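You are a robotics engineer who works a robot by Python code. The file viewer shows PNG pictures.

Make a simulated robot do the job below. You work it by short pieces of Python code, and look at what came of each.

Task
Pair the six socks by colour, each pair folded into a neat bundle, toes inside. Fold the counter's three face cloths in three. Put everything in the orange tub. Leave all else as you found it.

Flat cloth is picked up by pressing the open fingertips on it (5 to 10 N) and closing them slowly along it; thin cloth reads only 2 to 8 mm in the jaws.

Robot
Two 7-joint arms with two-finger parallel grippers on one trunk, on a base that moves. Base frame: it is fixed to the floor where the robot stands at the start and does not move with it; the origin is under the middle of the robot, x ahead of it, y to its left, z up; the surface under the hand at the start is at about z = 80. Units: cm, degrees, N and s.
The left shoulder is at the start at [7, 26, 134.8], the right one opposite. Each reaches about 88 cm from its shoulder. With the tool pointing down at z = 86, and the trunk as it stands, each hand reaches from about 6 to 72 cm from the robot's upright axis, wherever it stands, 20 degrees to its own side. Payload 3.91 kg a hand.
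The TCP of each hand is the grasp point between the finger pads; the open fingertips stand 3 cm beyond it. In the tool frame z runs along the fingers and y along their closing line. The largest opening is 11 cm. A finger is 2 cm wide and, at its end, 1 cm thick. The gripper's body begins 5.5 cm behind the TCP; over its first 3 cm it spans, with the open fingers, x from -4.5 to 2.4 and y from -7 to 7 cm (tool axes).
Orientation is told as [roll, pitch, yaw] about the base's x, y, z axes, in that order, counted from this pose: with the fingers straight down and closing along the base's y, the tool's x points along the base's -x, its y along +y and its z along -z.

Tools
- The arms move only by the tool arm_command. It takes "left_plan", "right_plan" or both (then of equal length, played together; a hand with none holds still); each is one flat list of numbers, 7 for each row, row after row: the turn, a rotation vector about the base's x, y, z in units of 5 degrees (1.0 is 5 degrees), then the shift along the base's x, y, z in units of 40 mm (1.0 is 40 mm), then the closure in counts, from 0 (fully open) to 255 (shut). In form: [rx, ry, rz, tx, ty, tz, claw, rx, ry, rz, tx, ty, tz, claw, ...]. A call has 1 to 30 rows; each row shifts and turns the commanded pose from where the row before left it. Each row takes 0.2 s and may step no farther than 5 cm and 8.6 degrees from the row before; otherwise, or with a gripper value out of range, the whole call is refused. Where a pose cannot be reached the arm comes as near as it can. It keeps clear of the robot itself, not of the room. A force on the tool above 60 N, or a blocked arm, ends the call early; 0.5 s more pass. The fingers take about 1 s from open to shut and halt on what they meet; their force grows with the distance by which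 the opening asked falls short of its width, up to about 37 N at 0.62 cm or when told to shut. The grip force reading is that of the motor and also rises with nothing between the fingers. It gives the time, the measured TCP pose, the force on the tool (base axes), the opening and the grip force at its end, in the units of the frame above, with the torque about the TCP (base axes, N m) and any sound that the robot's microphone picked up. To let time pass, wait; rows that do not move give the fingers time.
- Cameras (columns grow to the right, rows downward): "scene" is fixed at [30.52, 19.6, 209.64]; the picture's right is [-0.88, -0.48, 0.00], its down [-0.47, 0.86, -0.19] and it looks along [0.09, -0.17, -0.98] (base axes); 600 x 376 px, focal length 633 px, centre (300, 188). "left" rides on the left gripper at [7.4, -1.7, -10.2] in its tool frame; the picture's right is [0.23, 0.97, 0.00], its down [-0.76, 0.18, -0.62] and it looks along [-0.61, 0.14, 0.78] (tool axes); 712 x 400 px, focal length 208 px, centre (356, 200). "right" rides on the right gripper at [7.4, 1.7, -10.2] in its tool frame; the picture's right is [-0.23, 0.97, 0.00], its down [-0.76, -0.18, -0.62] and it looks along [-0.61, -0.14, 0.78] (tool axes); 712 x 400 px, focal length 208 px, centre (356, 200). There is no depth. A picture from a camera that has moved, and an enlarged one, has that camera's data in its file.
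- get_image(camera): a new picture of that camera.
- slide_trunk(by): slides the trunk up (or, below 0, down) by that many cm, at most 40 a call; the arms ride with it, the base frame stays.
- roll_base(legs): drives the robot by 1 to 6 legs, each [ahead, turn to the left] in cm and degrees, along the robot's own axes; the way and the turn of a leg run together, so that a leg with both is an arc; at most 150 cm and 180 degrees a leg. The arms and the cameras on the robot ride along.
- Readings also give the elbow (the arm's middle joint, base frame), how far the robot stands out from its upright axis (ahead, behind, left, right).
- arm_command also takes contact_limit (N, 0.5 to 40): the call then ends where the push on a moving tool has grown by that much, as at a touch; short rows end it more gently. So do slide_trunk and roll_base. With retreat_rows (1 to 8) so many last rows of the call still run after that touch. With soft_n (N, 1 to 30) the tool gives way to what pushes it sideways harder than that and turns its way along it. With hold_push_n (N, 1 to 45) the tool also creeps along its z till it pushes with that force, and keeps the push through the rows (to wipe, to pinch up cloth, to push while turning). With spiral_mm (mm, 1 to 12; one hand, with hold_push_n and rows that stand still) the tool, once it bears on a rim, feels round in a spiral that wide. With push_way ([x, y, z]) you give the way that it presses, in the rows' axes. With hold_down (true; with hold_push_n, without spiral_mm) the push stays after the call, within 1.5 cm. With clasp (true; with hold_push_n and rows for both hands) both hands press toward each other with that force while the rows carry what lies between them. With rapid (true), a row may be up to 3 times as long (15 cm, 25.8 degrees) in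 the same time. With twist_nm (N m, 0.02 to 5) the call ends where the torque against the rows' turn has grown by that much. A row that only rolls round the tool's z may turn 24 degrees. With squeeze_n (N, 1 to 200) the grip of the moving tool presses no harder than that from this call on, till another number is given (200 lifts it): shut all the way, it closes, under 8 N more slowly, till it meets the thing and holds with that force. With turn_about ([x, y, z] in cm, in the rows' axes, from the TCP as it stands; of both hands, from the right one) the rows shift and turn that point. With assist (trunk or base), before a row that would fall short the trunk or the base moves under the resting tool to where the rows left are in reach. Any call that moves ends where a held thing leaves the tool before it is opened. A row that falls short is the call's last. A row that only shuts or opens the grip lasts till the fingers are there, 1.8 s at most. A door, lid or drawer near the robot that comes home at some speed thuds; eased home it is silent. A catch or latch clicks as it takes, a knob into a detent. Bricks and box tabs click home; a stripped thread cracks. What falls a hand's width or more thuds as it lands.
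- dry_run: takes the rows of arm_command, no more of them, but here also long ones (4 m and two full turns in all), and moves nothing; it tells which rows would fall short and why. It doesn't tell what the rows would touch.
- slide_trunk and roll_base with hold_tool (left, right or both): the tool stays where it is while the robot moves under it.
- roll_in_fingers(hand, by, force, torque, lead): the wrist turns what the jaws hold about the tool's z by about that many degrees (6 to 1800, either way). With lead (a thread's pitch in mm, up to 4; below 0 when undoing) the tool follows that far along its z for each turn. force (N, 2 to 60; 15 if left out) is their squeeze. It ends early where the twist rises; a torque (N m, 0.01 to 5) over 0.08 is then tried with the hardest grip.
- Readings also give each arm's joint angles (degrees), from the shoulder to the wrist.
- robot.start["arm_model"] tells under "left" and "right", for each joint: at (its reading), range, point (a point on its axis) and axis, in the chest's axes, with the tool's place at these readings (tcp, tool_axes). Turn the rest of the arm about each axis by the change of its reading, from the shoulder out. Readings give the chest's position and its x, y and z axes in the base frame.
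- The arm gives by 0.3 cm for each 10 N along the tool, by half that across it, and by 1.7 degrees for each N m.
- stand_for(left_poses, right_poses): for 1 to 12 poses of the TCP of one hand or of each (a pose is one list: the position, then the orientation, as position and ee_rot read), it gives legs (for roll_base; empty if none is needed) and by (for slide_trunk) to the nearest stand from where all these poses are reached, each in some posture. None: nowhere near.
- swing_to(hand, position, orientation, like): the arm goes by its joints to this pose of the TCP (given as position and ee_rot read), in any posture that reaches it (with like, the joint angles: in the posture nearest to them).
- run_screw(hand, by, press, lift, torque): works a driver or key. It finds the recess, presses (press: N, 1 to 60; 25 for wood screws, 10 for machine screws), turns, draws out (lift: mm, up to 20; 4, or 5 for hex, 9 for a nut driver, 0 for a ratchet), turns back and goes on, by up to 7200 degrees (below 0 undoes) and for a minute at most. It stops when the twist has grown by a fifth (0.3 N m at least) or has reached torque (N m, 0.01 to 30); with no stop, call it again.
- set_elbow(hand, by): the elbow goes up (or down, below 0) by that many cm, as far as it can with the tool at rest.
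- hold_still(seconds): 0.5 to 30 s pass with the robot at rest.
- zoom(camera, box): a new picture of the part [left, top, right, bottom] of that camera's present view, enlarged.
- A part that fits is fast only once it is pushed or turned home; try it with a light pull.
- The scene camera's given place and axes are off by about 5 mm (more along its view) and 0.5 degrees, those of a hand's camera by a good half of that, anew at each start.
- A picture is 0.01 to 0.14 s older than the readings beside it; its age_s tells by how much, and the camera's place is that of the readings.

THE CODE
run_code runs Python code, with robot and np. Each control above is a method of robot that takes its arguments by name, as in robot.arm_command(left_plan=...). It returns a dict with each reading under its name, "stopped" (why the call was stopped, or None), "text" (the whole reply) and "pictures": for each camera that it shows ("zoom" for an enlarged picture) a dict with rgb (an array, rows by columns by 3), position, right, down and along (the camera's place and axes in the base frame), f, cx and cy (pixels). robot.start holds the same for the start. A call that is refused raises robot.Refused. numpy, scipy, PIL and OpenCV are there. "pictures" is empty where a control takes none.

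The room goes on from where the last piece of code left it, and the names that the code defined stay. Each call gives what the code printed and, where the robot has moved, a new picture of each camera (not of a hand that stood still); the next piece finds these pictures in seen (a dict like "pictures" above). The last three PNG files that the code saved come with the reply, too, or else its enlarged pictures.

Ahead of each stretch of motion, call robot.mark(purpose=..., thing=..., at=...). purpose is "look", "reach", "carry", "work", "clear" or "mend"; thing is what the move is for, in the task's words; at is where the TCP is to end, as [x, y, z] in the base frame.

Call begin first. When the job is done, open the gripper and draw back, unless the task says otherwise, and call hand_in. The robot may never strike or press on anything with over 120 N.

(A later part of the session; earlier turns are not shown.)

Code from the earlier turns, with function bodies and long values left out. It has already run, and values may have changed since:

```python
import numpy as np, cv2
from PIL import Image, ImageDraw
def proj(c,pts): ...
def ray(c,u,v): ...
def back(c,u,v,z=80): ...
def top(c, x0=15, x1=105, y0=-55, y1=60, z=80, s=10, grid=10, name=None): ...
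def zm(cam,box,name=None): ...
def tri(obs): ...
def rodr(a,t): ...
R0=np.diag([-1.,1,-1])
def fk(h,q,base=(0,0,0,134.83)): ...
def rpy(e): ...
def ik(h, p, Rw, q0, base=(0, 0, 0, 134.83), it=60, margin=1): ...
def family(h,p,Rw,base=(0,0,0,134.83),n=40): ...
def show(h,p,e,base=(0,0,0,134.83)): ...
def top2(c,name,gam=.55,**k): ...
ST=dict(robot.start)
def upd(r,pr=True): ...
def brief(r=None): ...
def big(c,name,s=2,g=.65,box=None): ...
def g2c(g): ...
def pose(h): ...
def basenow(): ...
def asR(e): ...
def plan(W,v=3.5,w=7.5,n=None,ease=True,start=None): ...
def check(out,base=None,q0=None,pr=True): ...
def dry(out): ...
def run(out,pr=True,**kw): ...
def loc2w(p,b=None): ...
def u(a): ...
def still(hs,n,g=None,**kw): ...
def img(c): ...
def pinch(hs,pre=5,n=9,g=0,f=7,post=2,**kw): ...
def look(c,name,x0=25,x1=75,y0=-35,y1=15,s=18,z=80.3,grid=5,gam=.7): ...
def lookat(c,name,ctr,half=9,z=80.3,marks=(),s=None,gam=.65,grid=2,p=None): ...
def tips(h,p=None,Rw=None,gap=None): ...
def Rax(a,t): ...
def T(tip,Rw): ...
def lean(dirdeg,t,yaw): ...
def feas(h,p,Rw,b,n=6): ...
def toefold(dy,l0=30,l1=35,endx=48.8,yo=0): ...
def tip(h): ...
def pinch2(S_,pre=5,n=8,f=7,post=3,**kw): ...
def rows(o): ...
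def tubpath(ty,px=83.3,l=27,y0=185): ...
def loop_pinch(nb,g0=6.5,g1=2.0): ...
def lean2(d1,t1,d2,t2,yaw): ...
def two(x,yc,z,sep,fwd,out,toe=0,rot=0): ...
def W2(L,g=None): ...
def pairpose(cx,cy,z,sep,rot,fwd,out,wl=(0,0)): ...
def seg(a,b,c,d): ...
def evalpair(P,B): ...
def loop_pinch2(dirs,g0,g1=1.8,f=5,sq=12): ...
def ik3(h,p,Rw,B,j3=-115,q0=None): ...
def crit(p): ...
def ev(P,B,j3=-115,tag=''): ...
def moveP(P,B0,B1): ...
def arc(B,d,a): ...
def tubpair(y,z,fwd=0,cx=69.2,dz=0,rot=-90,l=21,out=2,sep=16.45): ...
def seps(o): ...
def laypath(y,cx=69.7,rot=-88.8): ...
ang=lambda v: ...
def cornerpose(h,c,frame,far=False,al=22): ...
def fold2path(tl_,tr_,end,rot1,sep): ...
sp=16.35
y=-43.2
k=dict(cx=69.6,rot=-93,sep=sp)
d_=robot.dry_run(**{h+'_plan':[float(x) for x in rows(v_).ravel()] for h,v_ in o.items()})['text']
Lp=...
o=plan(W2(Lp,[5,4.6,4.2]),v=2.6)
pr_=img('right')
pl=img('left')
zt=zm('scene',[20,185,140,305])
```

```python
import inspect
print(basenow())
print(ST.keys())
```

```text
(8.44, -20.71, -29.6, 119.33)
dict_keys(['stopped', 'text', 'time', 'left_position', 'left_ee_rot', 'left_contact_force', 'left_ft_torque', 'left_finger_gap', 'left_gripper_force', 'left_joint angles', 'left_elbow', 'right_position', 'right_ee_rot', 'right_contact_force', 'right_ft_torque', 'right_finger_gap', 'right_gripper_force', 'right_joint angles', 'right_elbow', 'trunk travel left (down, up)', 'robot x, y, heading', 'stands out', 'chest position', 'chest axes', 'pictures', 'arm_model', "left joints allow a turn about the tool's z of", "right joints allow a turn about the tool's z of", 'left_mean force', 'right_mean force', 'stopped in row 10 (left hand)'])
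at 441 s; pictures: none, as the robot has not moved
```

```python
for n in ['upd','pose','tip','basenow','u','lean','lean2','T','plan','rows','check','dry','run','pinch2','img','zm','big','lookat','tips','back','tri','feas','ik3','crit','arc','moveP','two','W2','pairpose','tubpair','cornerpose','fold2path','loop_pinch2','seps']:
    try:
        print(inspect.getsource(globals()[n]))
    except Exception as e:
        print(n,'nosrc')
p=img('scene')
big('scene','sc.png',s=2)
```

```text
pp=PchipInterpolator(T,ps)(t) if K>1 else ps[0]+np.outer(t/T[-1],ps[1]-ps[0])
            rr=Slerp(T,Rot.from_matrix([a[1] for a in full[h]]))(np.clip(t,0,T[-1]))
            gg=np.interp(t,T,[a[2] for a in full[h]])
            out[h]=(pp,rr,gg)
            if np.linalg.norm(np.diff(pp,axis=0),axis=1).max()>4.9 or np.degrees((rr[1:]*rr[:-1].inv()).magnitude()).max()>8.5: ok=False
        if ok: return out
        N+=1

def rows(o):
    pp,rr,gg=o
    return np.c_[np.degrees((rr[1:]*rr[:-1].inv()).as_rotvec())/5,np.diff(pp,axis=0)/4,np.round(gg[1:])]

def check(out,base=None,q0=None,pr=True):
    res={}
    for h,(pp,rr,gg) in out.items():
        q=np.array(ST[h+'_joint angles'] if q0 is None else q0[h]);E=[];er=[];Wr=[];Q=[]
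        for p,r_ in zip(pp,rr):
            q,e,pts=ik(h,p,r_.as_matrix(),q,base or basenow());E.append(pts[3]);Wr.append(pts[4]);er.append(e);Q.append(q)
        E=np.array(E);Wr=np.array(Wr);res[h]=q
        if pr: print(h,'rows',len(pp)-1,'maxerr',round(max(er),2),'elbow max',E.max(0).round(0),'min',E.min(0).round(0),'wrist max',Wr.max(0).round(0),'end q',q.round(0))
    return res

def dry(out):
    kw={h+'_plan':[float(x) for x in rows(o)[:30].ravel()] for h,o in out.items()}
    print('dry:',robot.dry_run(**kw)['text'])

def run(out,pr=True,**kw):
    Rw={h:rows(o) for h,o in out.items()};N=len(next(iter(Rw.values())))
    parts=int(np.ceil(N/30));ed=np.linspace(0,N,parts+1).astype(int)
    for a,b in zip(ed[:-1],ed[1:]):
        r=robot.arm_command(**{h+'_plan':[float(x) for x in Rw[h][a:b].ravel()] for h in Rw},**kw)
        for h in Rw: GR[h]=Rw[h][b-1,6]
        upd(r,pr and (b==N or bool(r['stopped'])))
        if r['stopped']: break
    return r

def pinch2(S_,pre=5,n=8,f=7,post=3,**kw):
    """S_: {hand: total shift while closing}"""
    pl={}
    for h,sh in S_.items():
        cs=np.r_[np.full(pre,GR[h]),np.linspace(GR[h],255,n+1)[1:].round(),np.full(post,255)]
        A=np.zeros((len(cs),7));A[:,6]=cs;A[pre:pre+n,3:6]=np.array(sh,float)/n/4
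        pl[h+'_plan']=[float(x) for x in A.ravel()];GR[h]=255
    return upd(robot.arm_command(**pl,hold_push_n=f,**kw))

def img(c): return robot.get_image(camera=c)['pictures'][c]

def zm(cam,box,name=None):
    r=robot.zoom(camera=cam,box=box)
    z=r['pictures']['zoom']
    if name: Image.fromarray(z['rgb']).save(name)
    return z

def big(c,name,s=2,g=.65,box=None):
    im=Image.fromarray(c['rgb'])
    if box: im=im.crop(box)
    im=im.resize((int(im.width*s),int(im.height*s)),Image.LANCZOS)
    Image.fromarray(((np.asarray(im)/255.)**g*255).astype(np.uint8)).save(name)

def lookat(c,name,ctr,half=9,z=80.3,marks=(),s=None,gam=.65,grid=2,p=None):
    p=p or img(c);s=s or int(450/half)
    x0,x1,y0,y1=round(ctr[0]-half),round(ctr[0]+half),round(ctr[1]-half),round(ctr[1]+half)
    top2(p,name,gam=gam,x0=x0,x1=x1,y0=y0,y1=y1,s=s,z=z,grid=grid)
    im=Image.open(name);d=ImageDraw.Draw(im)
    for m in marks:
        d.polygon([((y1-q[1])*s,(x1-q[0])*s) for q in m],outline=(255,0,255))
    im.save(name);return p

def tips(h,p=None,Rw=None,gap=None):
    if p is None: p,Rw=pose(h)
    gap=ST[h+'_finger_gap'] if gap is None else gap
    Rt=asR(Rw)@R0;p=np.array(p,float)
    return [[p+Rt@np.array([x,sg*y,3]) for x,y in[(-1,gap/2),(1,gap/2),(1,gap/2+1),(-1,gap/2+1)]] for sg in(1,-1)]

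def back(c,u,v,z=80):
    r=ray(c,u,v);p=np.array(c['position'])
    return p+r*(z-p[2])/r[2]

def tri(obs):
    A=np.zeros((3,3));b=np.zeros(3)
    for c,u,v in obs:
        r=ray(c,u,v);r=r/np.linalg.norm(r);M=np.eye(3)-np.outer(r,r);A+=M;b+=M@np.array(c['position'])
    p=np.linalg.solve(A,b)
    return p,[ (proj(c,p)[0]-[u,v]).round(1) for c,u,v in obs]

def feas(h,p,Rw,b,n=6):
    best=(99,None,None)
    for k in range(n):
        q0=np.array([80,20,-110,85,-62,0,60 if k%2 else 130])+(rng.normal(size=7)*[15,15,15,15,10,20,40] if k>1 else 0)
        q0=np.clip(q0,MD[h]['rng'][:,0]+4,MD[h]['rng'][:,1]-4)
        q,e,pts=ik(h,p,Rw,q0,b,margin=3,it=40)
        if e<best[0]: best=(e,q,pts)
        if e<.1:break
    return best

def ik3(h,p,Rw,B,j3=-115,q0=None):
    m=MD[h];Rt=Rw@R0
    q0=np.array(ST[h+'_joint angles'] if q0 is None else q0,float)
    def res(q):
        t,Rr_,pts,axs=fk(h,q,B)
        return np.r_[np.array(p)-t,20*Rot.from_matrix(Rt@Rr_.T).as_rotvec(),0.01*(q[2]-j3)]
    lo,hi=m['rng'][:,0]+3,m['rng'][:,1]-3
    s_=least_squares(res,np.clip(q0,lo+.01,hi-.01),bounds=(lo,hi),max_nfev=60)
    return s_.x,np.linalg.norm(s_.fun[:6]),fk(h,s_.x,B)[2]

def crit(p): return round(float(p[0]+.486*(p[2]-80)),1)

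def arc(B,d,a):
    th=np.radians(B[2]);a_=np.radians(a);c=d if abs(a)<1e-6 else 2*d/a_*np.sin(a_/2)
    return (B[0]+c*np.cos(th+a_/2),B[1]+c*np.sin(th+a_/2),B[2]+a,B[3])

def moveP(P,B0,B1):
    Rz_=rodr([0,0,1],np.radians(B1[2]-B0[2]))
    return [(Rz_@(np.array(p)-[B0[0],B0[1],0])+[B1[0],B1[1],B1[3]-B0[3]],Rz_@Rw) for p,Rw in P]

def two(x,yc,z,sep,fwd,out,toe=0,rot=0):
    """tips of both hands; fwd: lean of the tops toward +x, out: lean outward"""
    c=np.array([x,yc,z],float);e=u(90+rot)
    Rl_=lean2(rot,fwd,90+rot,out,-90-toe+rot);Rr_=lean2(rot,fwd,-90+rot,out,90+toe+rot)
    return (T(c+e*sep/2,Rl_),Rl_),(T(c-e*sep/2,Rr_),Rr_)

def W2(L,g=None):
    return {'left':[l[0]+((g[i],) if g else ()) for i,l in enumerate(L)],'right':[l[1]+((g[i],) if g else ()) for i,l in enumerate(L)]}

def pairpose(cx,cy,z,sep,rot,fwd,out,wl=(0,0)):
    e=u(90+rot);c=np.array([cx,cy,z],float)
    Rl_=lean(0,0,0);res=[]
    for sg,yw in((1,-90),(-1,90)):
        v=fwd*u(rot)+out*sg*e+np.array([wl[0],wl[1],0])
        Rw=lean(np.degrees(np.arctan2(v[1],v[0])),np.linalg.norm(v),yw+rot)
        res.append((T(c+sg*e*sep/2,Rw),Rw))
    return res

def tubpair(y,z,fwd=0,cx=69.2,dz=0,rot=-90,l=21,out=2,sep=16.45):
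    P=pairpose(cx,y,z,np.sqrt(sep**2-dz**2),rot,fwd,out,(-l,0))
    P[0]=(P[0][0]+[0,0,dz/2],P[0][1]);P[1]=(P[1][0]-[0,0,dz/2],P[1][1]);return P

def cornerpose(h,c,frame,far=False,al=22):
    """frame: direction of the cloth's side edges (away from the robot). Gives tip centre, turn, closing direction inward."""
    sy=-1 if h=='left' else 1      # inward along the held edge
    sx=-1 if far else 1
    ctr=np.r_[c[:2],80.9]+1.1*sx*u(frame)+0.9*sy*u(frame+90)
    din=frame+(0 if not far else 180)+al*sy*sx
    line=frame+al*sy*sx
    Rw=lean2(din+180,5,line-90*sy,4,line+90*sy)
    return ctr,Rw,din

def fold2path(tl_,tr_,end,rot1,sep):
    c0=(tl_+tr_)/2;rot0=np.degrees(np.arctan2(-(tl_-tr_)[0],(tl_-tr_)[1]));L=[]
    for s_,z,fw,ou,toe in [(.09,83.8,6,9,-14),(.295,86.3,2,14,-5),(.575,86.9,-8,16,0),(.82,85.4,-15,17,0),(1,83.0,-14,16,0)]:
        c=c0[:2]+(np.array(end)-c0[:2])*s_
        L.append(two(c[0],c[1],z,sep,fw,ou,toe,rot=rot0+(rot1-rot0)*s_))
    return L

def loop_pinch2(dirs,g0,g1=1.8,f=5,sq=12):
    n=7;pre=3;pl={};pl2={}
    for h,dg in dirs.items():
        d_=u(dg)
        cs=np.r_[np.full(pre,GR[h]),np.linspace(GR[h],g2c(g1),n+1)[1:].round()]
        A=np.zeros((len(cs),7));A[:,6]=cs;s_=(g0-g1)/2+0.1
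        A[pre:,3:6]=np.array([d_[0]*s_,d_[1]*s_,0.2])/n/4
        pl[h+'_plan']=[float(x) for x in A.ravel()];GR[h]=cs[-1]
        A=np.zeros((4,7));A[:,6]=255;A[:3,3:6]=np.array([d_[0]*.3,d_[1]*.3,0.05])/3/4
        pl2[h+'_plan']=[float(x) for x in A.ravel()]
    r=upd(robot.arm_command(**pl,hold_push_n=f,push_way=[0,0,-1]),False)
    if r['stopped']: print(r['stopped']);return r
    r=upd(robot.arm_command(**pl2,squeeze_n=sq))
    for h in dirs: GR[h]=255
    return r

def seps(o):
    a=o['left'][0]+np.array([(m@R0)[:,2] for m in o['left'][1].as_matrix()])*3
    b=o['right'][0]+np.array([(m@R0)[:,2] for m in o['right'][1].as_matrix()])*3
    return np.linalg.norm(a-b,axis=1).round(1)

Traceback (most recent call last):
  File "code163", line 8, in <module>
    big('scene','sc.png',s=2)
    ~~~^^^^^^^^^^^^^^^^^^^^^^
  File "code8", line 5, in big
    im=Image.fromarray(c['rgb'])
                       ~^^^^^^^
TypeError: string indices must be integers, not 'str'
at 441 s; pictures: none, as the robot has not moved
```

```python
p=img('scene')
big(p,'sc.png',s=2)
zt=zm('scene',[10,130,190,330])
big(zt,'zt.png',s=1)
lookat('scene','teal.png',(80,32),half=17,p=zt)
```

```text
at 441 s; pictures: sc.png, zt.png, teal.png
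```

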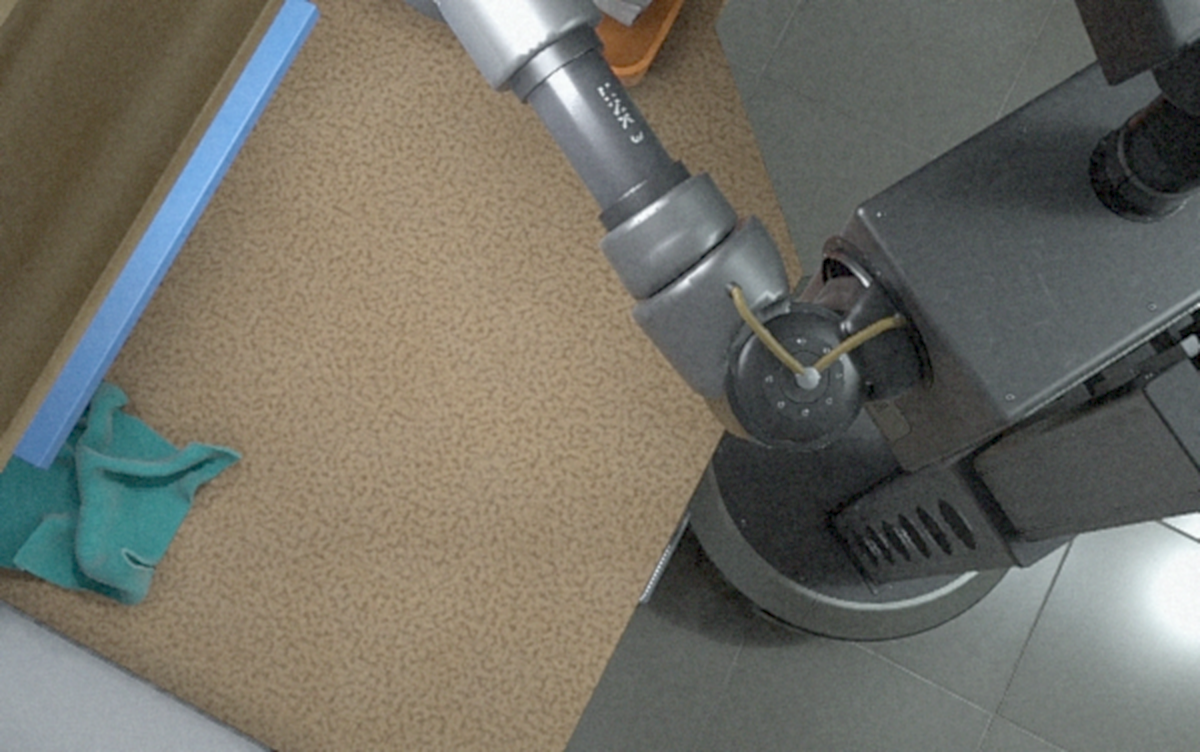

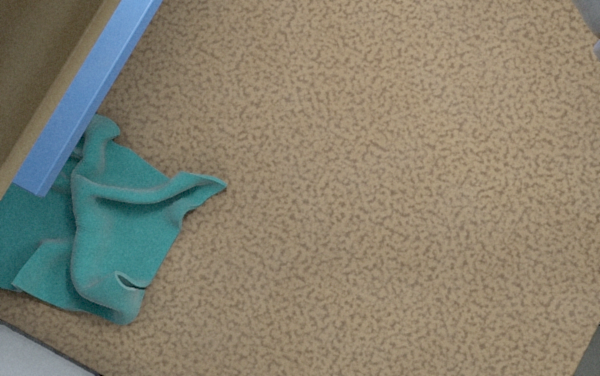

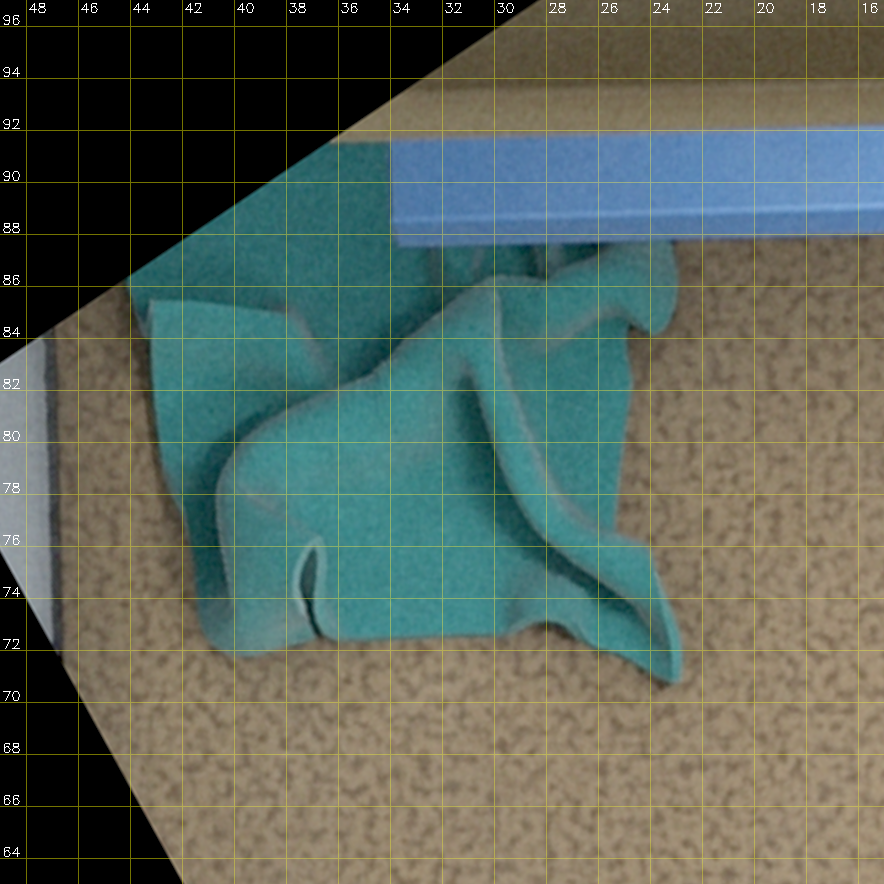

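```python
B0=basenow()
print(ST['stands out'],ST['left_elbow'],ST['right_elbow'],ST['left_joint angles'],ST['right_joint angles'])
Pn=[pose('left'),pose('right')]
def campos(h,p,Rw): return p+Rw@R0@np.array([7.4,-1.7 if h=='left' else 1.7,-10.2])
for h,(p,Rw) in zip(('left','right'),Pn):
    c=campos(h,p,Rw);pts=fk(h,np.array(ST[h+'_joint angles']),B0)[2]
    print(h,'cam',c.round(1),'r',np.hypot(c[0]-B0[0],c[1]-B0[1]).round(1),[ (np.hypot(q[0]-B0[0],q[1]-B0[1]).round(0),q[2].round(0)) for q in pts[3:]])
C0=np.array([70.5,23.3])
def rep(h,p,Rw,B,tag=''):
    q,e,pts=ik3(h,p,Rw,B)
    print(tag,h,'err',round(e,2),'q',q.round(0),'elb',pts[3].round(0),crit(pts[3]),'J5',pts[4].round(0),crit(pts[4]),'J6',pts[5].round(0))
for name,B in [('38+8',arc(arc(B0,0,45),8,22.6)),('42+5',arc(arc(B0,0,52),5,19.6)),('48',arc(B0,0,77.6)),('52',arc(B0,0,81.6))]:
    print(name,np.round(B,1))
    Pm=moveP(Pn,B0,B)
    rep('left',*Pm[0],B,' ride');rep('right',*Pm[1],B,' ride')
    Rw=lean2(208,10,-62,2,118)
    rep('right',T([71.8,24,80.2],Rw),Rw,B,' pinch')
    for t_ in [(64,19,89),(56,13,91),(50,8,91)]:
        rep('right',T(t_,Rw),Rw,B,' drag')
```

```text
[64.0, 28.0, 37.0, 36.0] [60.9, -17.0, 128.0] [32.7, -67.5, 126.4] [105.3, 9.0, -115.5, 86.9, -70.4, 4.5, 34.6] [101.8, 8.5, -104.2, 116.7, -69.1, -11.9, 149.6]
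left cam [ 70.2 -35.7 105.7] r 63.5 [(np.float64(53.0), np.float64(128.0)), (np.float64(54.0), np.float64(120.0)), (np.float64(57.0), np.float64(113.0)), (np.float64(58.0), np.float64(108.0))]
right cam [ 37.2 -46.5 101.8] r 38.6 [(np.float64(53.0), np.float64(126.0)), (np.float64(41.0), np.float64(120.0)), (np.float64(42.0), np.float64(112.0)), (np.float64(43.0), np.float64(107.0))]
38+8 [ 15.5 -17.1  38.  119.3]
 ride left err 0.0 q [ 105.    9. -115.   87.  -71.    4.   34.] elb [ 32.  33. 128.] 55.3 J5 [ 52.  23. 120.] 71.8 J6 [ 53.  25. 113.]
 ride right err 0.0 q [ 110.    6. -115.  117.  -57.  -10.  152.] elb [ 66. -12. 131.] 90.9 J5 [ 52.   3. 120.] 71.0 J6 [ 52.   4. 112.]
 pinch right err 0.06 q [  84.  -20. -137.   20.  -57.   31.   65.] elb [ 55.  -0. 113.] 71.2 J5 [ 64.  21. 108.] 77.4 J6 [ 69.  21. 102.]
 drag right err 0.0 q [ 101.   -3. -115.   74.  -66.    8.   88.] elb [ 63.  -7. 125.] 85.4 J5 [ 59.  15. 118.] 77.5 J6 [ 61.  17. 111.]
 drag right err 0.0 q [ 109.   -1. -115.  101.  -64.    4.  111.] elb [ 63.  -8. 130.] 87.8 J5 [ 52.   9. 120.] 71.1 J6 [ 53.  11. 113.]
 drag right err 0.0 q [ 112.   -3. -115.  117.  -62.   -1.  128.] elb [ 62.  -8. 132.] 87.2 J5 [ 46.   5. 120.] 65.5 J6 [ 47.   6. 113.]
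42+5 [ 12.7 -18.1  42.  119.3]
 ride left err 0.0 q [ 105.    9. -115.   87.  -71.    4.   34.] elb [ 26.  33. 128.] 48.9 J5 [ 46.  25. 120.] 66.0 J6 [ 47.  27. 113.]
 ride right err 0.0 q [ 110.    6. -115.  117.  -57.  -10.  152.] elb [ 63.  -9. 131.] 87.5 J5 [ 47.   4. 120.] 66.6 J6 [ 47.   6. 112.]
 pinch right err 0.06 q [  84.  -15. -142.   19.  -54.   35.   68.] elb [ 54.  -0. 113.] 70.0 J5 [ 63.  20. 107.] 76.8 J6 [ 69.  21. 102.]
 drag right err 0.0 q [ 100.    3. -115.   73.  -67.    7.   85.] elb [ 62.  -7. 125.] 84.3 J5 [ 59.  15. 118.] 77.5 J6 [ 61.  17. 111.]
 drag right err 0.0 q [ 107.    6. -115.  101.  -65.    3.  108.] elb [ 63.  -9. 129.] 87.0 J5 [ 52.   9. 120.] 71.2 J6 [ 53.  11. 113.]
 drag right err 0.0 q [ 110.    4. -115.  117.  -64.   -2.  125.] elb [ 62.  -8. 131.] 86.8 J5 [ 46.   5. 120.] 65.6 J6 [ 47.   6. 113.]
48 [  8.4 -20.7  48.  119.3]
 ride left err 0.0 q [ 105.    9. -115.   87.  -71.    4.   34.] elb [ 16.  31. 128.] 39.3 J5 [ 37.  26. 120.] 57.1 J6 [ 38.  28. 113.]
 ride right err 0.0 q [ 110.    6. -115.  117.  -57.  -10.  152.] elb [ 57.  -7. 131.] 82.1 J5 [ 40.   5. 120.] 59.9 J6 [ 40.   6. 112.]
 pinch right err 0.96 q [  84.   -8. -144.   18.  -49.   37.   69.] elb [ 52.  -1. 113.] 68.0 J5 [ 63.  19. 107.] 75.9 J6 [ 68.  20. 102.]
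 drag right err 0.0 q [  99.    9. -115.   66.  -68.    8.   79.] elb [ 60.  -7. 124.] 81.4 J5 [ 59.  15. 118.] 77.4 J6 [ 61.  17. 111.]
 drag right err 0.0 q [ 106.   14. -115.   97.  -67.    3.  102.] elb [ 62. -10. 128.] 85.0 J5 [ 52.   9. 120.] 71.2 J6 [ 53.  11. 113.]
 drag right err 0.0 q [ 108.   14. -115.  114.  -67.   -2.  119.] elb [ 61. -10. 130.] 85.3 J5 [ 46.   5. 120.] 65.6 J6 [ 47.   6. 113.]
52 [  8.4 -20.7  52.  119.3]
 ride left err 0.0 q [ 105.    9. -115.   87.  -71.    4.   34.] elb [ 12.  32. 128.] 35.7 J5 [ 34.  27. 120.] 53.8 J6 [ 35.  30. 113.]
 ride right err 0.0 q [ 110.    6. -115.  117.  -57.  -10.  152.] elb [ 56.  -3. 131.] 81.0 J5 [ 38.   7. 120.] 58.0 J6 [ 38.   9. 112.]
 pinch right err 0.05 q [  84.   -3. -137.   18.  -56.   34.   63.] elb [ 53.   1. 113.] 69.1 J5 [ 64.  21. 108.] 77.0 J6 [ 69.  21. 102.]
 drag right err 0.0 q [ 100.   16. -115.   73.  -68.    6.   82.] elb [ 62.  -7. 124.] 83.6 J5 [ 59.  15. 118.] 77.7 J6 [ 61.  17. 111.]
 drag right err 0.0 q [ 106.   20. -115.  102.  -69.    1.  105.] elb [ 63.  -9. 128.] 86.4 J5 [ 52.  10. 120.] 71.4 J6 [ 53.  11. 113.]
 drag right err 0.0 q [ 108.   18. -115.  119.  -69.   -3.  122.] elb [ 62.  -9. 130.] 86.4 J5 [ 46.   5. 120.] 65.7 J6 [ 47.   6. 113.]
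at 441 s; pictures: none, as the robot has not moved
```

```python
print(ST['trunk travel left (down, up)'])
for name,B in [('54',arc(B0,0,83.6)),('57',arc(B0,0,86.6)),('50+4',arc(arc(B0,0,59.6),4,20)),('46+6',arc(arc(B0,0,55.6),6,20))]:
    print(name,np.round(B,1))
    Pm=moveP(Pn,B0,B);print('  left cam',campos('left',*Pm[0]).round(1))
    for lb,ls in((8,5),(9,8),(10,4)):
        Rw=lean2(200,lb,-70,ls,110)
        rep('right',T([71.8,24,80.2],Rw),Rw,B,' pinch %d %d'%(lb,ls))
    for t_ in [(64,19,89),(56,13,91),(50,8,91)]:
        rep('right',T(t_,Rw),Rw,B,' drag')
```

```text
[-70.4, 23.6]
54 [  8.4 -20.7  54.  119.3]
  left cam [ 30.2  39.  105.7]
 pinch 8 5 right err 0.02 q [  83.    2. -122.   17.  -63.   24.   60.] elb [ 54.   1. 113.] 70.6 J5 [ 66.  21. 109.] 79.6 J6 [ 70.  21. 102.]
 pinch 9 8 right err 0.0 q [  86.   10. -115.   34.  -59.   14.   65.] elb [ 59.  -2. 115.] 75.8 J5 [ 67.  19. 109.] 81.1 J6 [ 70.  20. 102.]
 pinch 10 4 right err 0.0 q [  82.   -0. -115.   12.  -66.   17.   53.] elb [ 53.   1. 113.] 69.1 J5 [ 66.  21. 109.] 79.6 J6 [ 69.  21. 102.]
 drag right err 0.0 q [ 100.   20. -115.   78.  -67.    4.   93.] elb [ 63.  -7. 125.] 84.8 J5 [ 59.  15. 118.] 77.9 J6 [ 61.  16. 111.]
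 drag right err 0.0 q [ 106.   23. -115.  105.  -69.   -1.  114.] elb [ 64.  -9. 128.] 87.2 J5 [ 52.   9. 120.] 71.5 J6 [ 53.  10. 113.]
 drag right err 0.0 q [ 108.   21. -115.  122.  -70.   -5.  132.] elb [ 63.  -9. 129.] 87.0 J5 [ 46.   5. 120.] 65.7 J6 [ 47.   5. 113.]
57 [  8.4 -20.7  57.  119.3]
  left cam [ 27.   40.  105.7]
 pinch 8 5 right err 0.0 q [  86.   13. -115.   35.  -63.   13.   66.] elb [ 59.  -1. 115.] 76.4 J5 [ 67.  20. 109.] 81.2 J6 [ 70.  21. 102.]
 pinch 9 8 right err 0.0 q [  87.   18. -115.   45.  -58.   10.   70.] elb [ 61.  -3. 116.] 79.0 J5 [ 67.  19. 109.] 81.6 J6 [ 70.  20. 102.]
 pinch 10 4 right err 0.0 q [  86.   13. -115.   38.  -63.   10.   68.] elb [ 59.  -1. 116.] 76.7 J5 [ 66.  20. 109.] 80.5 J6 [ 69.  21. 102.]
 drag right err 0.0 q [ 101.   25. -115.   82.  -68.    2.   95.] elb [ 64.  -7. 125.] 86.1 J5 [ 60.  15. 118.] 78.1 J6 [ 61.  16. 111.]
 drag right err 0.0 q [ 106.   27. -115.  108.  -70.   -2.  117.] elb [ 65.  -9. 128.] 88.1 J5 [ 52.   9. 120.] 71.6 J6 [ 53.  10. 113.]
 drag right err 0.0 q [ 108.   25. -115.  125.  -71.   -6.  134.] elb [ 64.  -8. 129.] 87.7 J5 [ 46.   5. 120.] 65.8 J6 [ 47.   5. 113.]
50+4 [ 11.5 -18.2  50.  119.3]
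  left cam [ 37.3  39.9 105.7]
 pinch 8 5 right err 0.0 q [  87.    6. -115.   40.  -63.   11.   69.] elb [ 61.  -1. 116.] 78.6 J5 [ 67.  20. 109.] 81.5 J6 [ 70.  21. 102.]
 pinch 9 8 right err 0.0 q [  88.   10. -115.   49.  -58.    8.   74.] elb [ 63.  -3. 116.] 80.9 J5 [ 68.  18. 109.] 81.9 J6 [ 70.  20. 102.]
 pinch 10 4 right err 0.0 q [  87.    6. -115.   42.  -63.    8.   71.] elb [ 61.  -1. 116.] 78.7 J5 [ 67.  20. 109.] 80.8 J6 [ 69.  21. 102.]
 drag right err 0.0 q [ 101.   16. -115.   84.  -67.    3.   98.] elb [ 65.  -6. 125.] 87.4 J5 [ 60.  15. 118.] 78.1 J6 [ 61.  16. 111.]
 drag right err 0.0 q [ 107.   17. -115.  109.  -68.   -1.  120.] elb [ 65.  -8. 129.] 89.2 J5 [ 52.   9. 120.] 71.5 J6 [ 53.  10. 113.]
 drag right err 0.0 q [ 109.   14. -115.  125.  -68.   -5.  138.] elb [ 64.  -6. 131.] 88.4 J5 [ 46.   5. 120.] 65.7 J6 [ 47.   5. 113.]
46+6 [ 13.3 -17.2  46.  119.3]
  left cam [ 43.1  38.9 105.7]
 pinch 8 5 right err 0.0 q [  86.    1. -115.   39.  -63.   11.   70.] elb [ 61.  -2. 116.] 78.7 J5 [ 67.  20. 109.] 81.5 J6 [ 70.  21. 102.]
 pinch 9 8 right err 0.0 q [  87.    5. -115.   48.  -59.    8.   74.] elb [ 63.  -3. 116.] 81.1 J5 [ 68.  18. 109.] 81.9 J6 [ 70.  20. 102.]
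 pinch 10 4 right err 0.0 q [  87.    1. -115.   41.  -63.    8.   72.] elb [ 61.  -2. 116.] 78.9 J5 [ 67.  20. 109.] 80.8 J6 [ 69.  21. 102.]
 drag right err 0.0 q [ 102.   10. -115.   83.  -66.    3.  100.] elb [ 66.  -6. 126.] 87.7 J5 [ 59.  15. 118.] 78.0 J6 [ 61.  16. 111.]
 drag right err 0.0 q [ 108.   11. -115.  108.  -66.   -1.  121.] elb [ 65.  -7. 130.] 89.4 J5 [ 52.   9. 120.] 71.5 J6 [ 53.  10. 113.]
 drag right err 0.0 q [ 110.    8. -115.  124.  -66.   -5.  139.] elb [ 64.  -6. 131.] 88.5 J5 [ 46.   5. 120.] 65.7 J6 [ 47.   5. 113.]
at 441 s; pictures: none, as the robot has not moved
```

```python
B1=arc(B0,0,45)
Pm=moveP(Pn,B0,B1)
print([p.round(1) for p,_ in Pm])
RwC=lean2(205,9,125,0,-58)
rep('left',T([71.5,24.15,80.2],RwC),RwC,B1,'pinch')
rep('left',T([71.0,23.8,84.3],RwC),RwC,B1,'hover')
for t_,Rw in [((67,19,89),lean2(215,10,125,0,-52)),((62,8,91),lean2(215,6,125,4,-42)),((58,-4,89),lean2(215,4,125,8,-36)),((54.5,-13,82),lean2(240,6,125,6,-34))]:
    rep('left',T(t_,Rw),Rw,B1,'drag')
c_,RwR,d_=cornerpose('right',[54,-14],12)
RwR0=lean2(200,5,-80,8,112)
ev([(T((54.5,-13,82),Rw),Rw),(T([50,-34,92],RwR0),RwR0)],B1)
rep('right',T([50,-34,92],RwR0),RwR0,B1,'wait')
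```

```text
[array([62.5,  6.5, 94.4]), array([ 53.7, -10.7,  94.3])]
pinch left err 0.0 q [  83.    4. -115.   19.  -66.   17.   38.] elb [ 44.  16. 114.] 60.8 J5 [ 67.  20. 109.] 81.2 J6 [ 68.  23. 102.]
hover left err 0.0 q [  90.   11. -115.   37.  -67.   14.   48.] elb [ 43.  20. 118.] 61.9 J5 [ 66.  20. 113.] 82.5 J6 [ 68.  22. 106.]
drag left err 0.0 q [  99.   17. -115.   68.  -69.    7.   74.] elb [ 41.  24. 124.] 62.7 J5 [ 62.  15. 118.] 80.7 J6 [ 64.  17. 111.]
drag left err 0.0 q [ 105.   15. -115.   89.  -66.    8.  106.] elb [ 41.  23. 127.] 64.5 J5 [ 57.   7. 120.] 76.9 J6 [ 59.   8. 113.]
drag left err 0.0 q [ 104.    6. -115.   99.  -59.    4.  131.] elb [ 44.  17. 127.] 66.7 J5 [ 53.  -2. 118.] 72.0 J6 [ 55.  -2. 111.]
drag left err 0.0 q [  95.   -9. -115.   92.  -64.   -2.  142.] elb [ 46.   7. 122.] 66.3 J5 [ 51. -13. 112.] 66.8 J6 [ 52. -13. 104.]
 err 0.0 1.3 gap 21.7 Lq [  95.   -9. -115.   92.  -64.   -2.  142.] Lelb [ 46.   7. 122.] 66.3 LJ5 [ 51. -13. 112.] 66.8 Rq2 34.0 Rq7 84.0
wait right err 1.34 q [ 127.   34. -144.  141.  -39.   -5.   84.] elb [ 54. -55. 137.] 81.3 J5 [ 51. -38. 121.] 71.1 J6 [ 51. -37. 114.]
at 441 s; pictures: none, as the robot has not moved
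```

```python
for hd in (8,10):
    B1=arc(B0,0,hd+29.6);print('heading',hd)
    rep('left',T([71.5,24.15,80.2],RwC),RwC,B1,'pinch')
    ev([(T((54.5,-13,82),Rw),Rw),(T([56,-32,91.5],RwR0),RwR0)],B1,tag='lay')
    for a in [(49,-6,91,24.7,-8,16,0,5),(44.5,-6.5,89.5,24.7,-6,16,0,5),(40,-7,84.5,24.7,-4,16,0,5),(50,-6,82.2,24.7,14,16,0,5)]:
        ev(two(*a),B1,tag=str(a[:3]))
```

```text
heading 8
pinch left err 0.0 q [  88.   25. -115.   51.  -62.    8.   55.] elb [ 45.  24. 117.] 62.9 J5 [ 67.  21. 109.] 81.2 J6 [ 68.  23. 102.]
lay err 0.0 0.0 gap 19.6 Lq [  95.   -1. -115.  101.  -65.   -6.  149.] Lelb [ 50.   8. 122.] 69.8 LJ5 [ 52. -13. 112.] 67.3 Rq2 33.0 Rq7 76.0
(49, -6, 91) err 0.0 0.0 gap 26.3 Lq [ 107.   46. -115.  132.  -56.   -5.   80.] Lelb [ 35.  35. 126.] 57.7 LJ5 [ 44.  14. 119.] 62.9 Rq2 12.0 Rq7 114.0
(44.5, -6.5, 89.5) err 0.0 0.0 gap 26.4 Lq [ 104.   47. -115.  139.  -57.   -9.   84.] Lelb [ 35.  36. 125.] 56.8 LJ5 [ 41.  14. 118.] 59.3 Rq2 9.0 Rq7 121.0
(40, -7, 84.5) err 0.4 0.0 gap 26.4 Lq [ 110.   38. -144.  141.  -32.  -20.   79.] Lelb [ 38.  32. 128.] 61.4 LJ5 [ 39.  14. 112.] 55.1 Rq2 6.0 Rq7 126.0
(50, -6, 82.2) err 0.0 0.0 gap 26.3 Lq [  93.   37. -115.  106.  -59.   16.   65.] Lelb [ 40.  31. 120.] 59.6 LJ5 [ 53.  14. 110.] 68.2 Rq2 15.0 Rq7 92.0
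heading 10
pinch left err 0.0 q [  87.   21. -115.   46.  -63.   10.   52.] elb [ 45.  23. 116.] 62.4 J5 [ 67.  21. 109.] 81.1 J6 [ 68.  23. 102.]
lay err 0.0 0.0 gap 19.6 Lq [  95.   -3. -115.   98.  -65.   -5.  147.] Lelb [ 49.   8. 122.] 68.9 LJ5 [ 52. -13. 112.] 67.1 Rq2 35.0 Rq7 77.0
(49, -6, 91) err 0.0 0.0 gap 26.3 Lq [ 107.   43. -115.  130.  -55.   -4.   79.] Lelb [ 35.  35. 126.] 57.3 LJ5 [ 44.  14. 119.] 62.8 Rq2 14.0 Rq7 116.0
(44.5, -6.5, 89.5) err 0.0 0.0 gap 26.4 Lq [ 104.   45. -115.  138.  -56.   -8.   83.] Lelb [ 34.  35. 125.] 56.3 LJ5 [ 41.  14. 118.] 59.2 Rq2 11.0 Rq7 123.0
(40, -7, 84.5) err 0.0 0.0 gap 26.4 Lq [  96.   45. -118.  141.  -54.  -18.   83.] Lelb [ 35.  35. 121.] 54.8 LJ5 [ 39.  14. 113.] 54.5 Rq2 8.0 Rq7 128.0
(50, -6, 82.2) err 0.0 0.0 gap 26.3 Lq [  93.   34. -115.  103.  -59.   17.   64.] Lelb [ 40.  31. 120.] 59.1 LJ5 [ 53.  14. 110.] 68.1 Rq2 18.0 Rq7 93.0
at 441 s; pictures: none, as the robot has not moved
```

```python
robot.mark(purpose='reach',thing='teal face cloth',at=[71,23.8,87])
r=upd(robot.roll_base(legs=[[0,42]]))
print(basenow())
```

```text
t 443.4 stopped: None base [8.23, -20.89, 12.3] chest [8.43, -20.74, 119.33]
  left [63.99, 3.31, 94.44] [4.6, 11.2, -120.1] F [-0.1, 0.2, -0.3] gap 4.11 0.0 elb [45.1, 17.0, 128.0] q [105.3, 9.0, -115.5, 86.9, -70.5, 4.5, 34.6]
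  right [54.22, -13.41, 94.37] [-4.6, -17.0, 60.3] F [-0.5, 0.6, -0.4] gap 4.26 0.0 elb [57.6, -39.5, 126.4] q [101.9, 8.6, -104.1, 116.7, -69.1, -11.9, 149.6]
(8.43, -20.74, 12.3, 119.33)
at 443 s; pictures: scene, right, left
```

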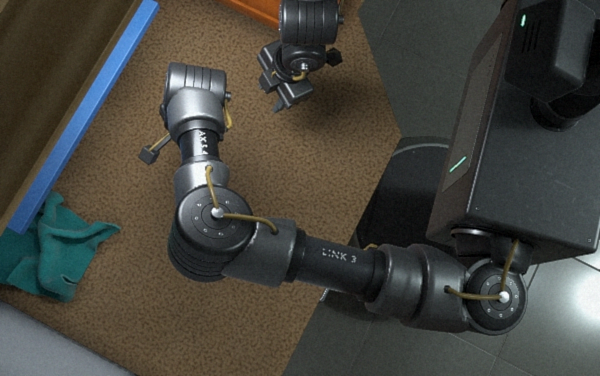

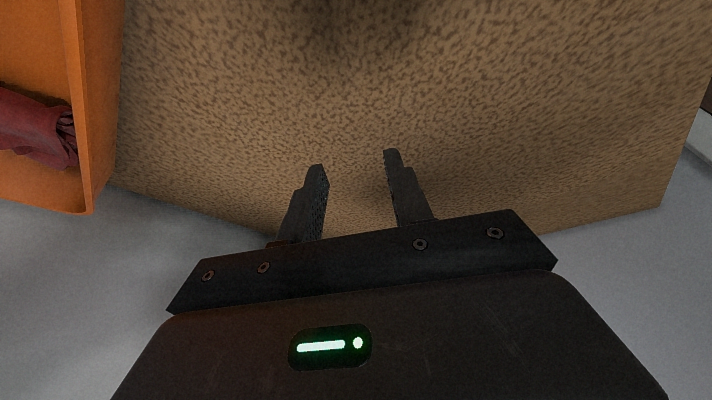

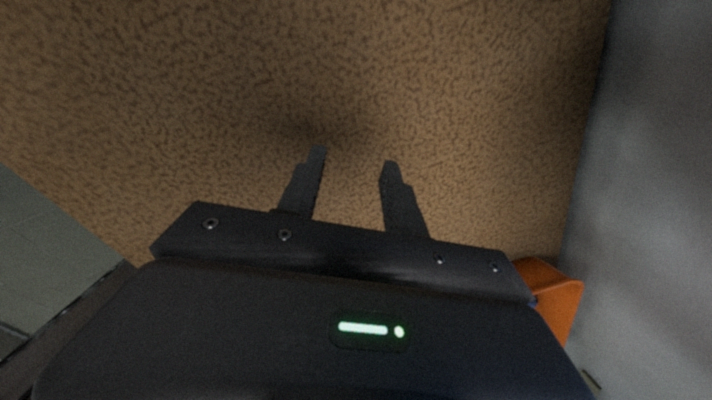

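```python
RwC=lean2(205,9,125,0,-58)
Rm=lean2(205,6,125,0,-80)
RwRm=lean2(180,10,-80,4,90)
o=plan({'left':[(T([67.5,17,89],Rm),Rm,3.9),(T([70.95,23.85,84.3],RwC),RwC,3.8)],
        'right':[(T([56,-26,91.7],RwRm),RwRm,3.9),(T([56,-31,91.5],RwR0),RwR0,3.8)]},v=3.2)
check(o);dry(o)
q=np.array(ST['left_joint angles'])
for p_,r_ in zip(o['left'][0],o['left'][1]):
    q,e,pts=ik(h:='left',p_,r_.as_matrix(),q,basenow());print(pts[4].round(1),pts[5].round(1),campos('left',p_,r_.as_matrix()).round(1))
```

```text
left rows 11 maxerr 0.01 elbow max [ 45.  24. 128.] min [ 43.  17. 119.] wrist max [ 66.  20. 120.] end q [  92.   18. -117.   48.  -65.   12.   54.]
right rows 11 maxerr 0.02 elbow max [ 58. -40. 128.] min [ 55. -59. 126.] wrist max [ 54. -18. 121.] end q [ 105.   38. -109.  128.  -66.   -2.   79.]
dry: every row is in reach
[ 59.   -0.3 120.5] [ 60.8   0.9 113. ] [ 64.5   9.2 105.7]
[ 59.2   0.7 120.5] [ 61.1   1.9 113. ] [ 64.3  10.3 105.6]
[ 59.8   2.7 120.4] [ 61.6   3.9 113. ] [ 64.   12.4 105.4]
[ 60.5   5.2 120.2] [ 62.3   6.5 112.8] [ 63.8  14.9 104.9]
[ 61.3   7.7 119.9] [ 63.1   9.  112.4] [ 63.6  17.3 104.3]
[ 62.2  10.1 119.4] [ 63.9  11.5 112. ] [ 63.4  19.6 103.6]
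[ 63.1  12.5 118.8] [ 64.7  14.  111.4] [ 63.3  21.7 102.9]
[ 63.9  14.8 118.2] [ 65.5  16.3 110.8] [ 63.3  23.7 102. ]
[ 64.4  16.7 117.1] [ 66.1  18.3 109.7] [ 63.2  25.3 100.8]
[ 65.2  18.5 115.5] [ 66.8  20.2 108.2] [63.3 26.8 99.2]
[ 65.8  19.8 114.1] [ 67.5  21.7 106.8] [63.6 27.9 97.7]
[ 66.2  20.4 113.3] [ 67.8  22.4 106. ] [63.7 28.4 96.9]
at 443 s; pictures: scene
```

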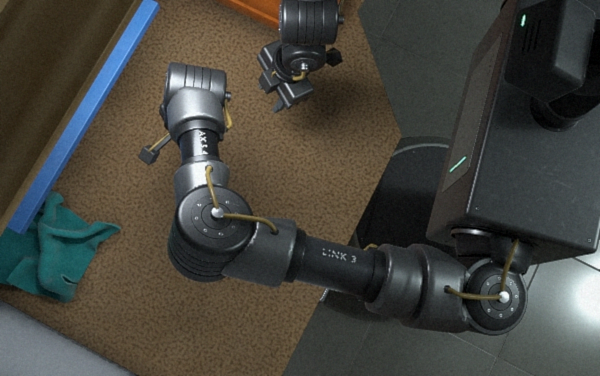

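```python
robot.mark(purpose='reach',thing='teal face cloth',at=[float(x) for x in T([70.95,23.85,84.3],RwC)])
r=run(o)
zl=zm('left',[250,60,470,240]);big(zl,'zl.png',s=1.4)
lookat('left','top.png',(73,25),half=7,p=zl,marks=tips('left',T([71.5,24.15,80.2],RwC),RwC))
```

```text
t 446.1 stopped: None base [8.23, -20.89, 12.3] chest [8.43, -20.71, 119.33]
  left [70.51, 23.75, 87.23] [9.0, -1.1, -58.2] F [-0.7, 0.4, 0.5] gap 3.81 0.2 elb [43.6, 23.4, 119.21] q [91.8, 19.1, -114.9, 48.6, -65.8, 10.6, 53.3]
  right [55.85, -31.48, 94.42] [-6.8, -7.8, 112.5] F [-0.3, 0.5, -0.3] gap 3.96 0.1 elb [55.1, -58.4, 127.7] q [107.3, 37.2, -112.7, 128.0, -63.2, -1.6, 78.9]
  * left joints allow a turn about the tool's z of : [240.0, -140.0]
  * right joints allow a turn about the tool's z of : [90.0, -250.0]
at 446 s; pictures: scene, right, left, zl.png, top.png
```

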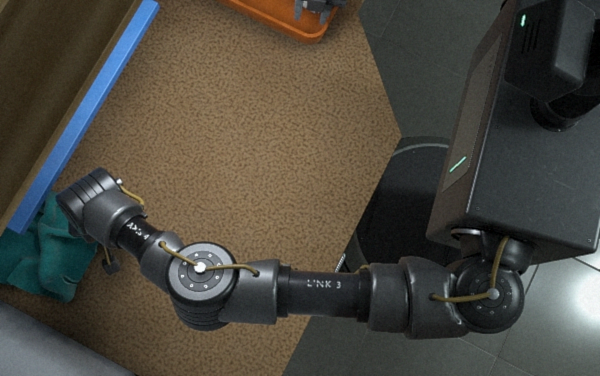

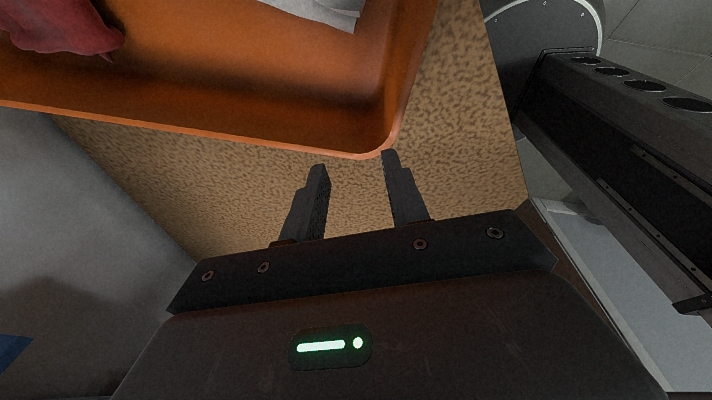

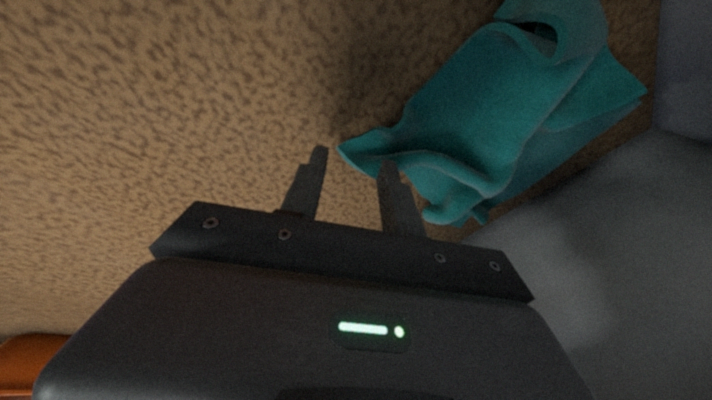

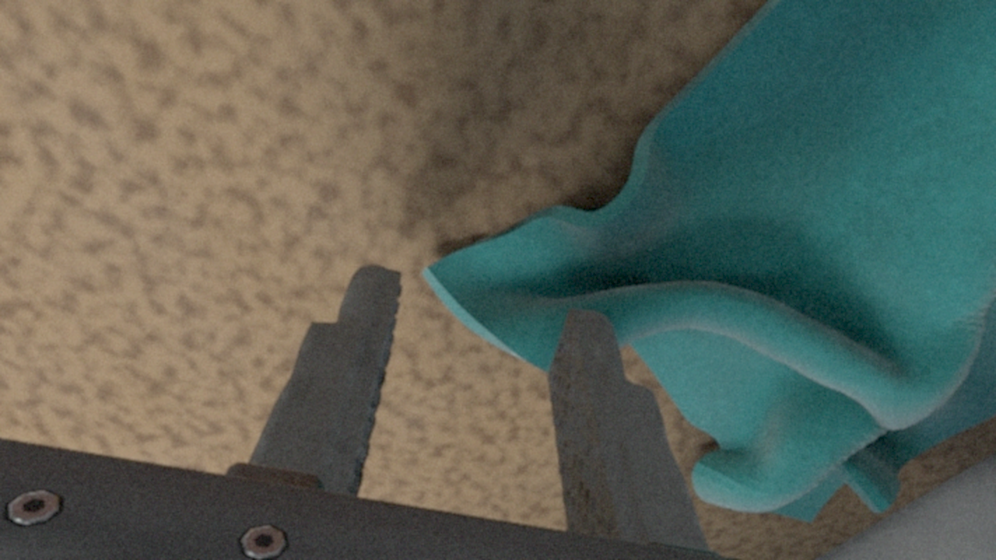

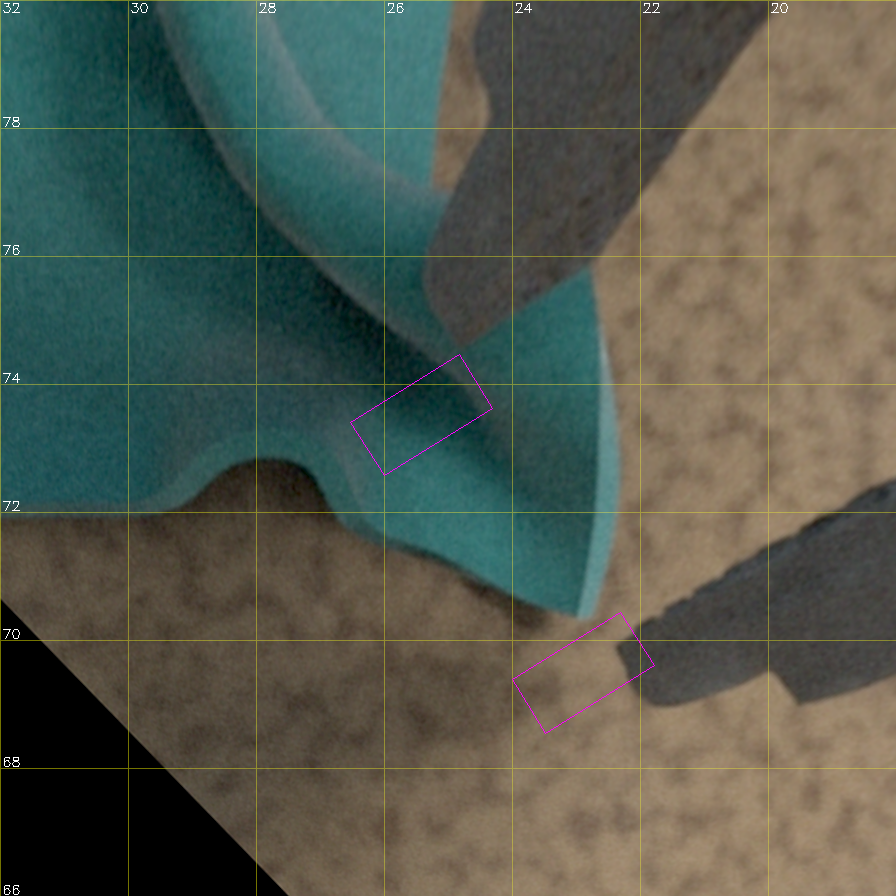

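```python
zs_=zm('scene',[10,140,190,280])
pts=fk('left',np.array(ST['left_joint angles']),basenow())
im=Image.fromarray(((zs_['rgb']/255.)**.65*255).astype(np.uint8)).resize((zs_['rgb'].shape[1]*2,zs_['rgb'].shape[0]*2),Image.LANCZOS);d=ImageDraw.Draw(im)
for i,(q,a) in enumerate(zip(pts[2],pts[3])):
    if i<3: continue
    q=np.array(q)+[.3,-.4,0]
    a0=proj(zs_,q)[0]*2;a1=proj(zs_,q+6*np.array(a))[0]*2
    d.ellipse([a0[0]-4,a0[1]-4,a0[0]+4,a0[1]+4],fill=(255,0,0));d.line([tuple(a0),tuple(a1)],fill=(255,255,0),width=2);d.text((a0[0]+6,a0[1]),'J%d'%(i+1),fill=(255,255,255))
    print(i+1,q.round(1),np.round(a,2))
for z_ in (108,110):
    d.line([tuple(proj(zs_,[76.5,10,z_])[0]*2),tuple(proj(zs_,[76.5,30,z_])[0]*2)],fill=(255,0,255))
im.save('w.png');print(im.size)
```

```text
4 [ 43.8  23.1 119.2] [-0.19  0.37 -0.91]
5 [ 66.3  20.5 113.4] [-0.32 -0.9  -0.29]
6 [ 67.9  22.3 106. ] [-0.93  0.36 -0.11]
7 [ 68.7  22.7 100.6] [-0.14 -0.07  0.99]
(1200, 752)
at 446 s; pictures: w.png
```

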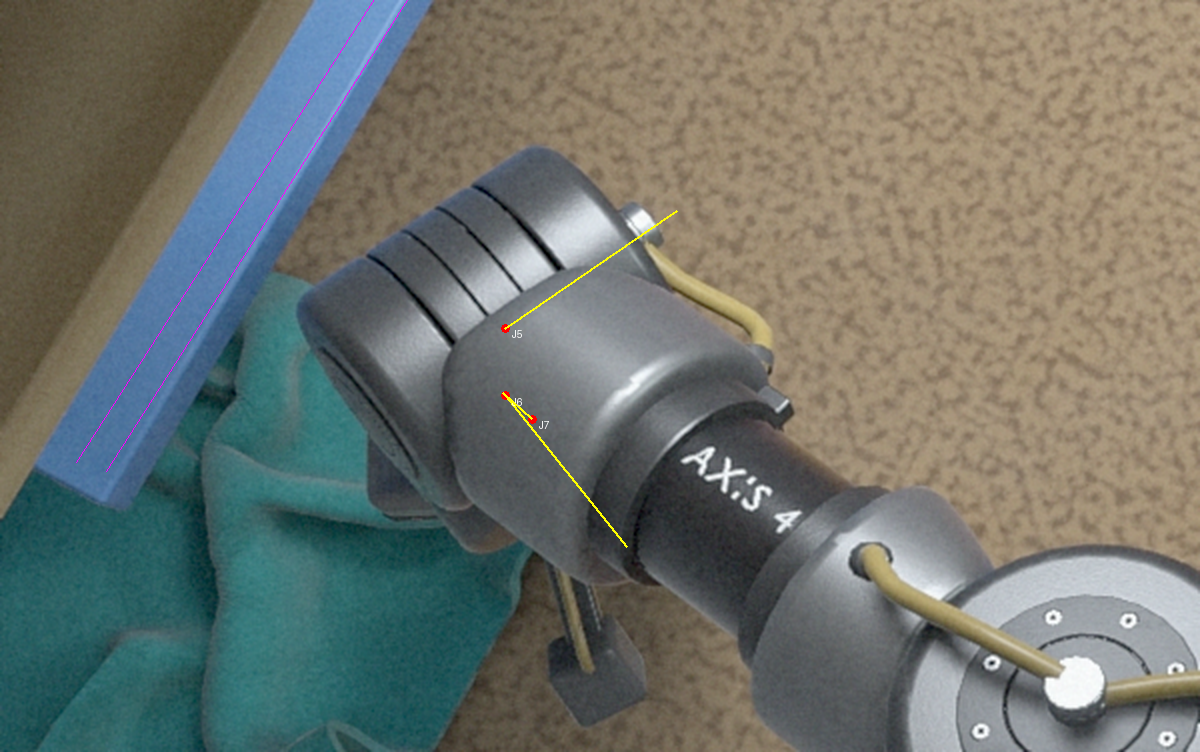

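```python
RwC2=lean2(212,6,122,3,-58)
ctr=np.array([71.25,23.95,80.95])
rep('left',T(ctr-[0,0,.7]+1.35*u(32),RwC2),RwC2,basenow(),'pinch end')
o=plan({'left':[(T(ctr,RwC2),RwC2,3.8)]},v=1.5)
check(o);dry(o)
```

```text
pinch end left err 0.03 q [  84.    7. -125.   18.  -63.   30.   42.] elb [ 46.  16. 114.] 62.2 J5 [ 68.  21. 109.] 82.3 J6 [ 70.  24. 102.]
left rows 4 maxerr 0.01 elbow max [ 45.  23. 119.] min [ 44.  21. 116.] wrist max [ 67.  21. 113.] end q [  87.   15. -118.   36.  -63.   19.   48.]
dry: every row is in reach
at 446 s; pictures: scene
```

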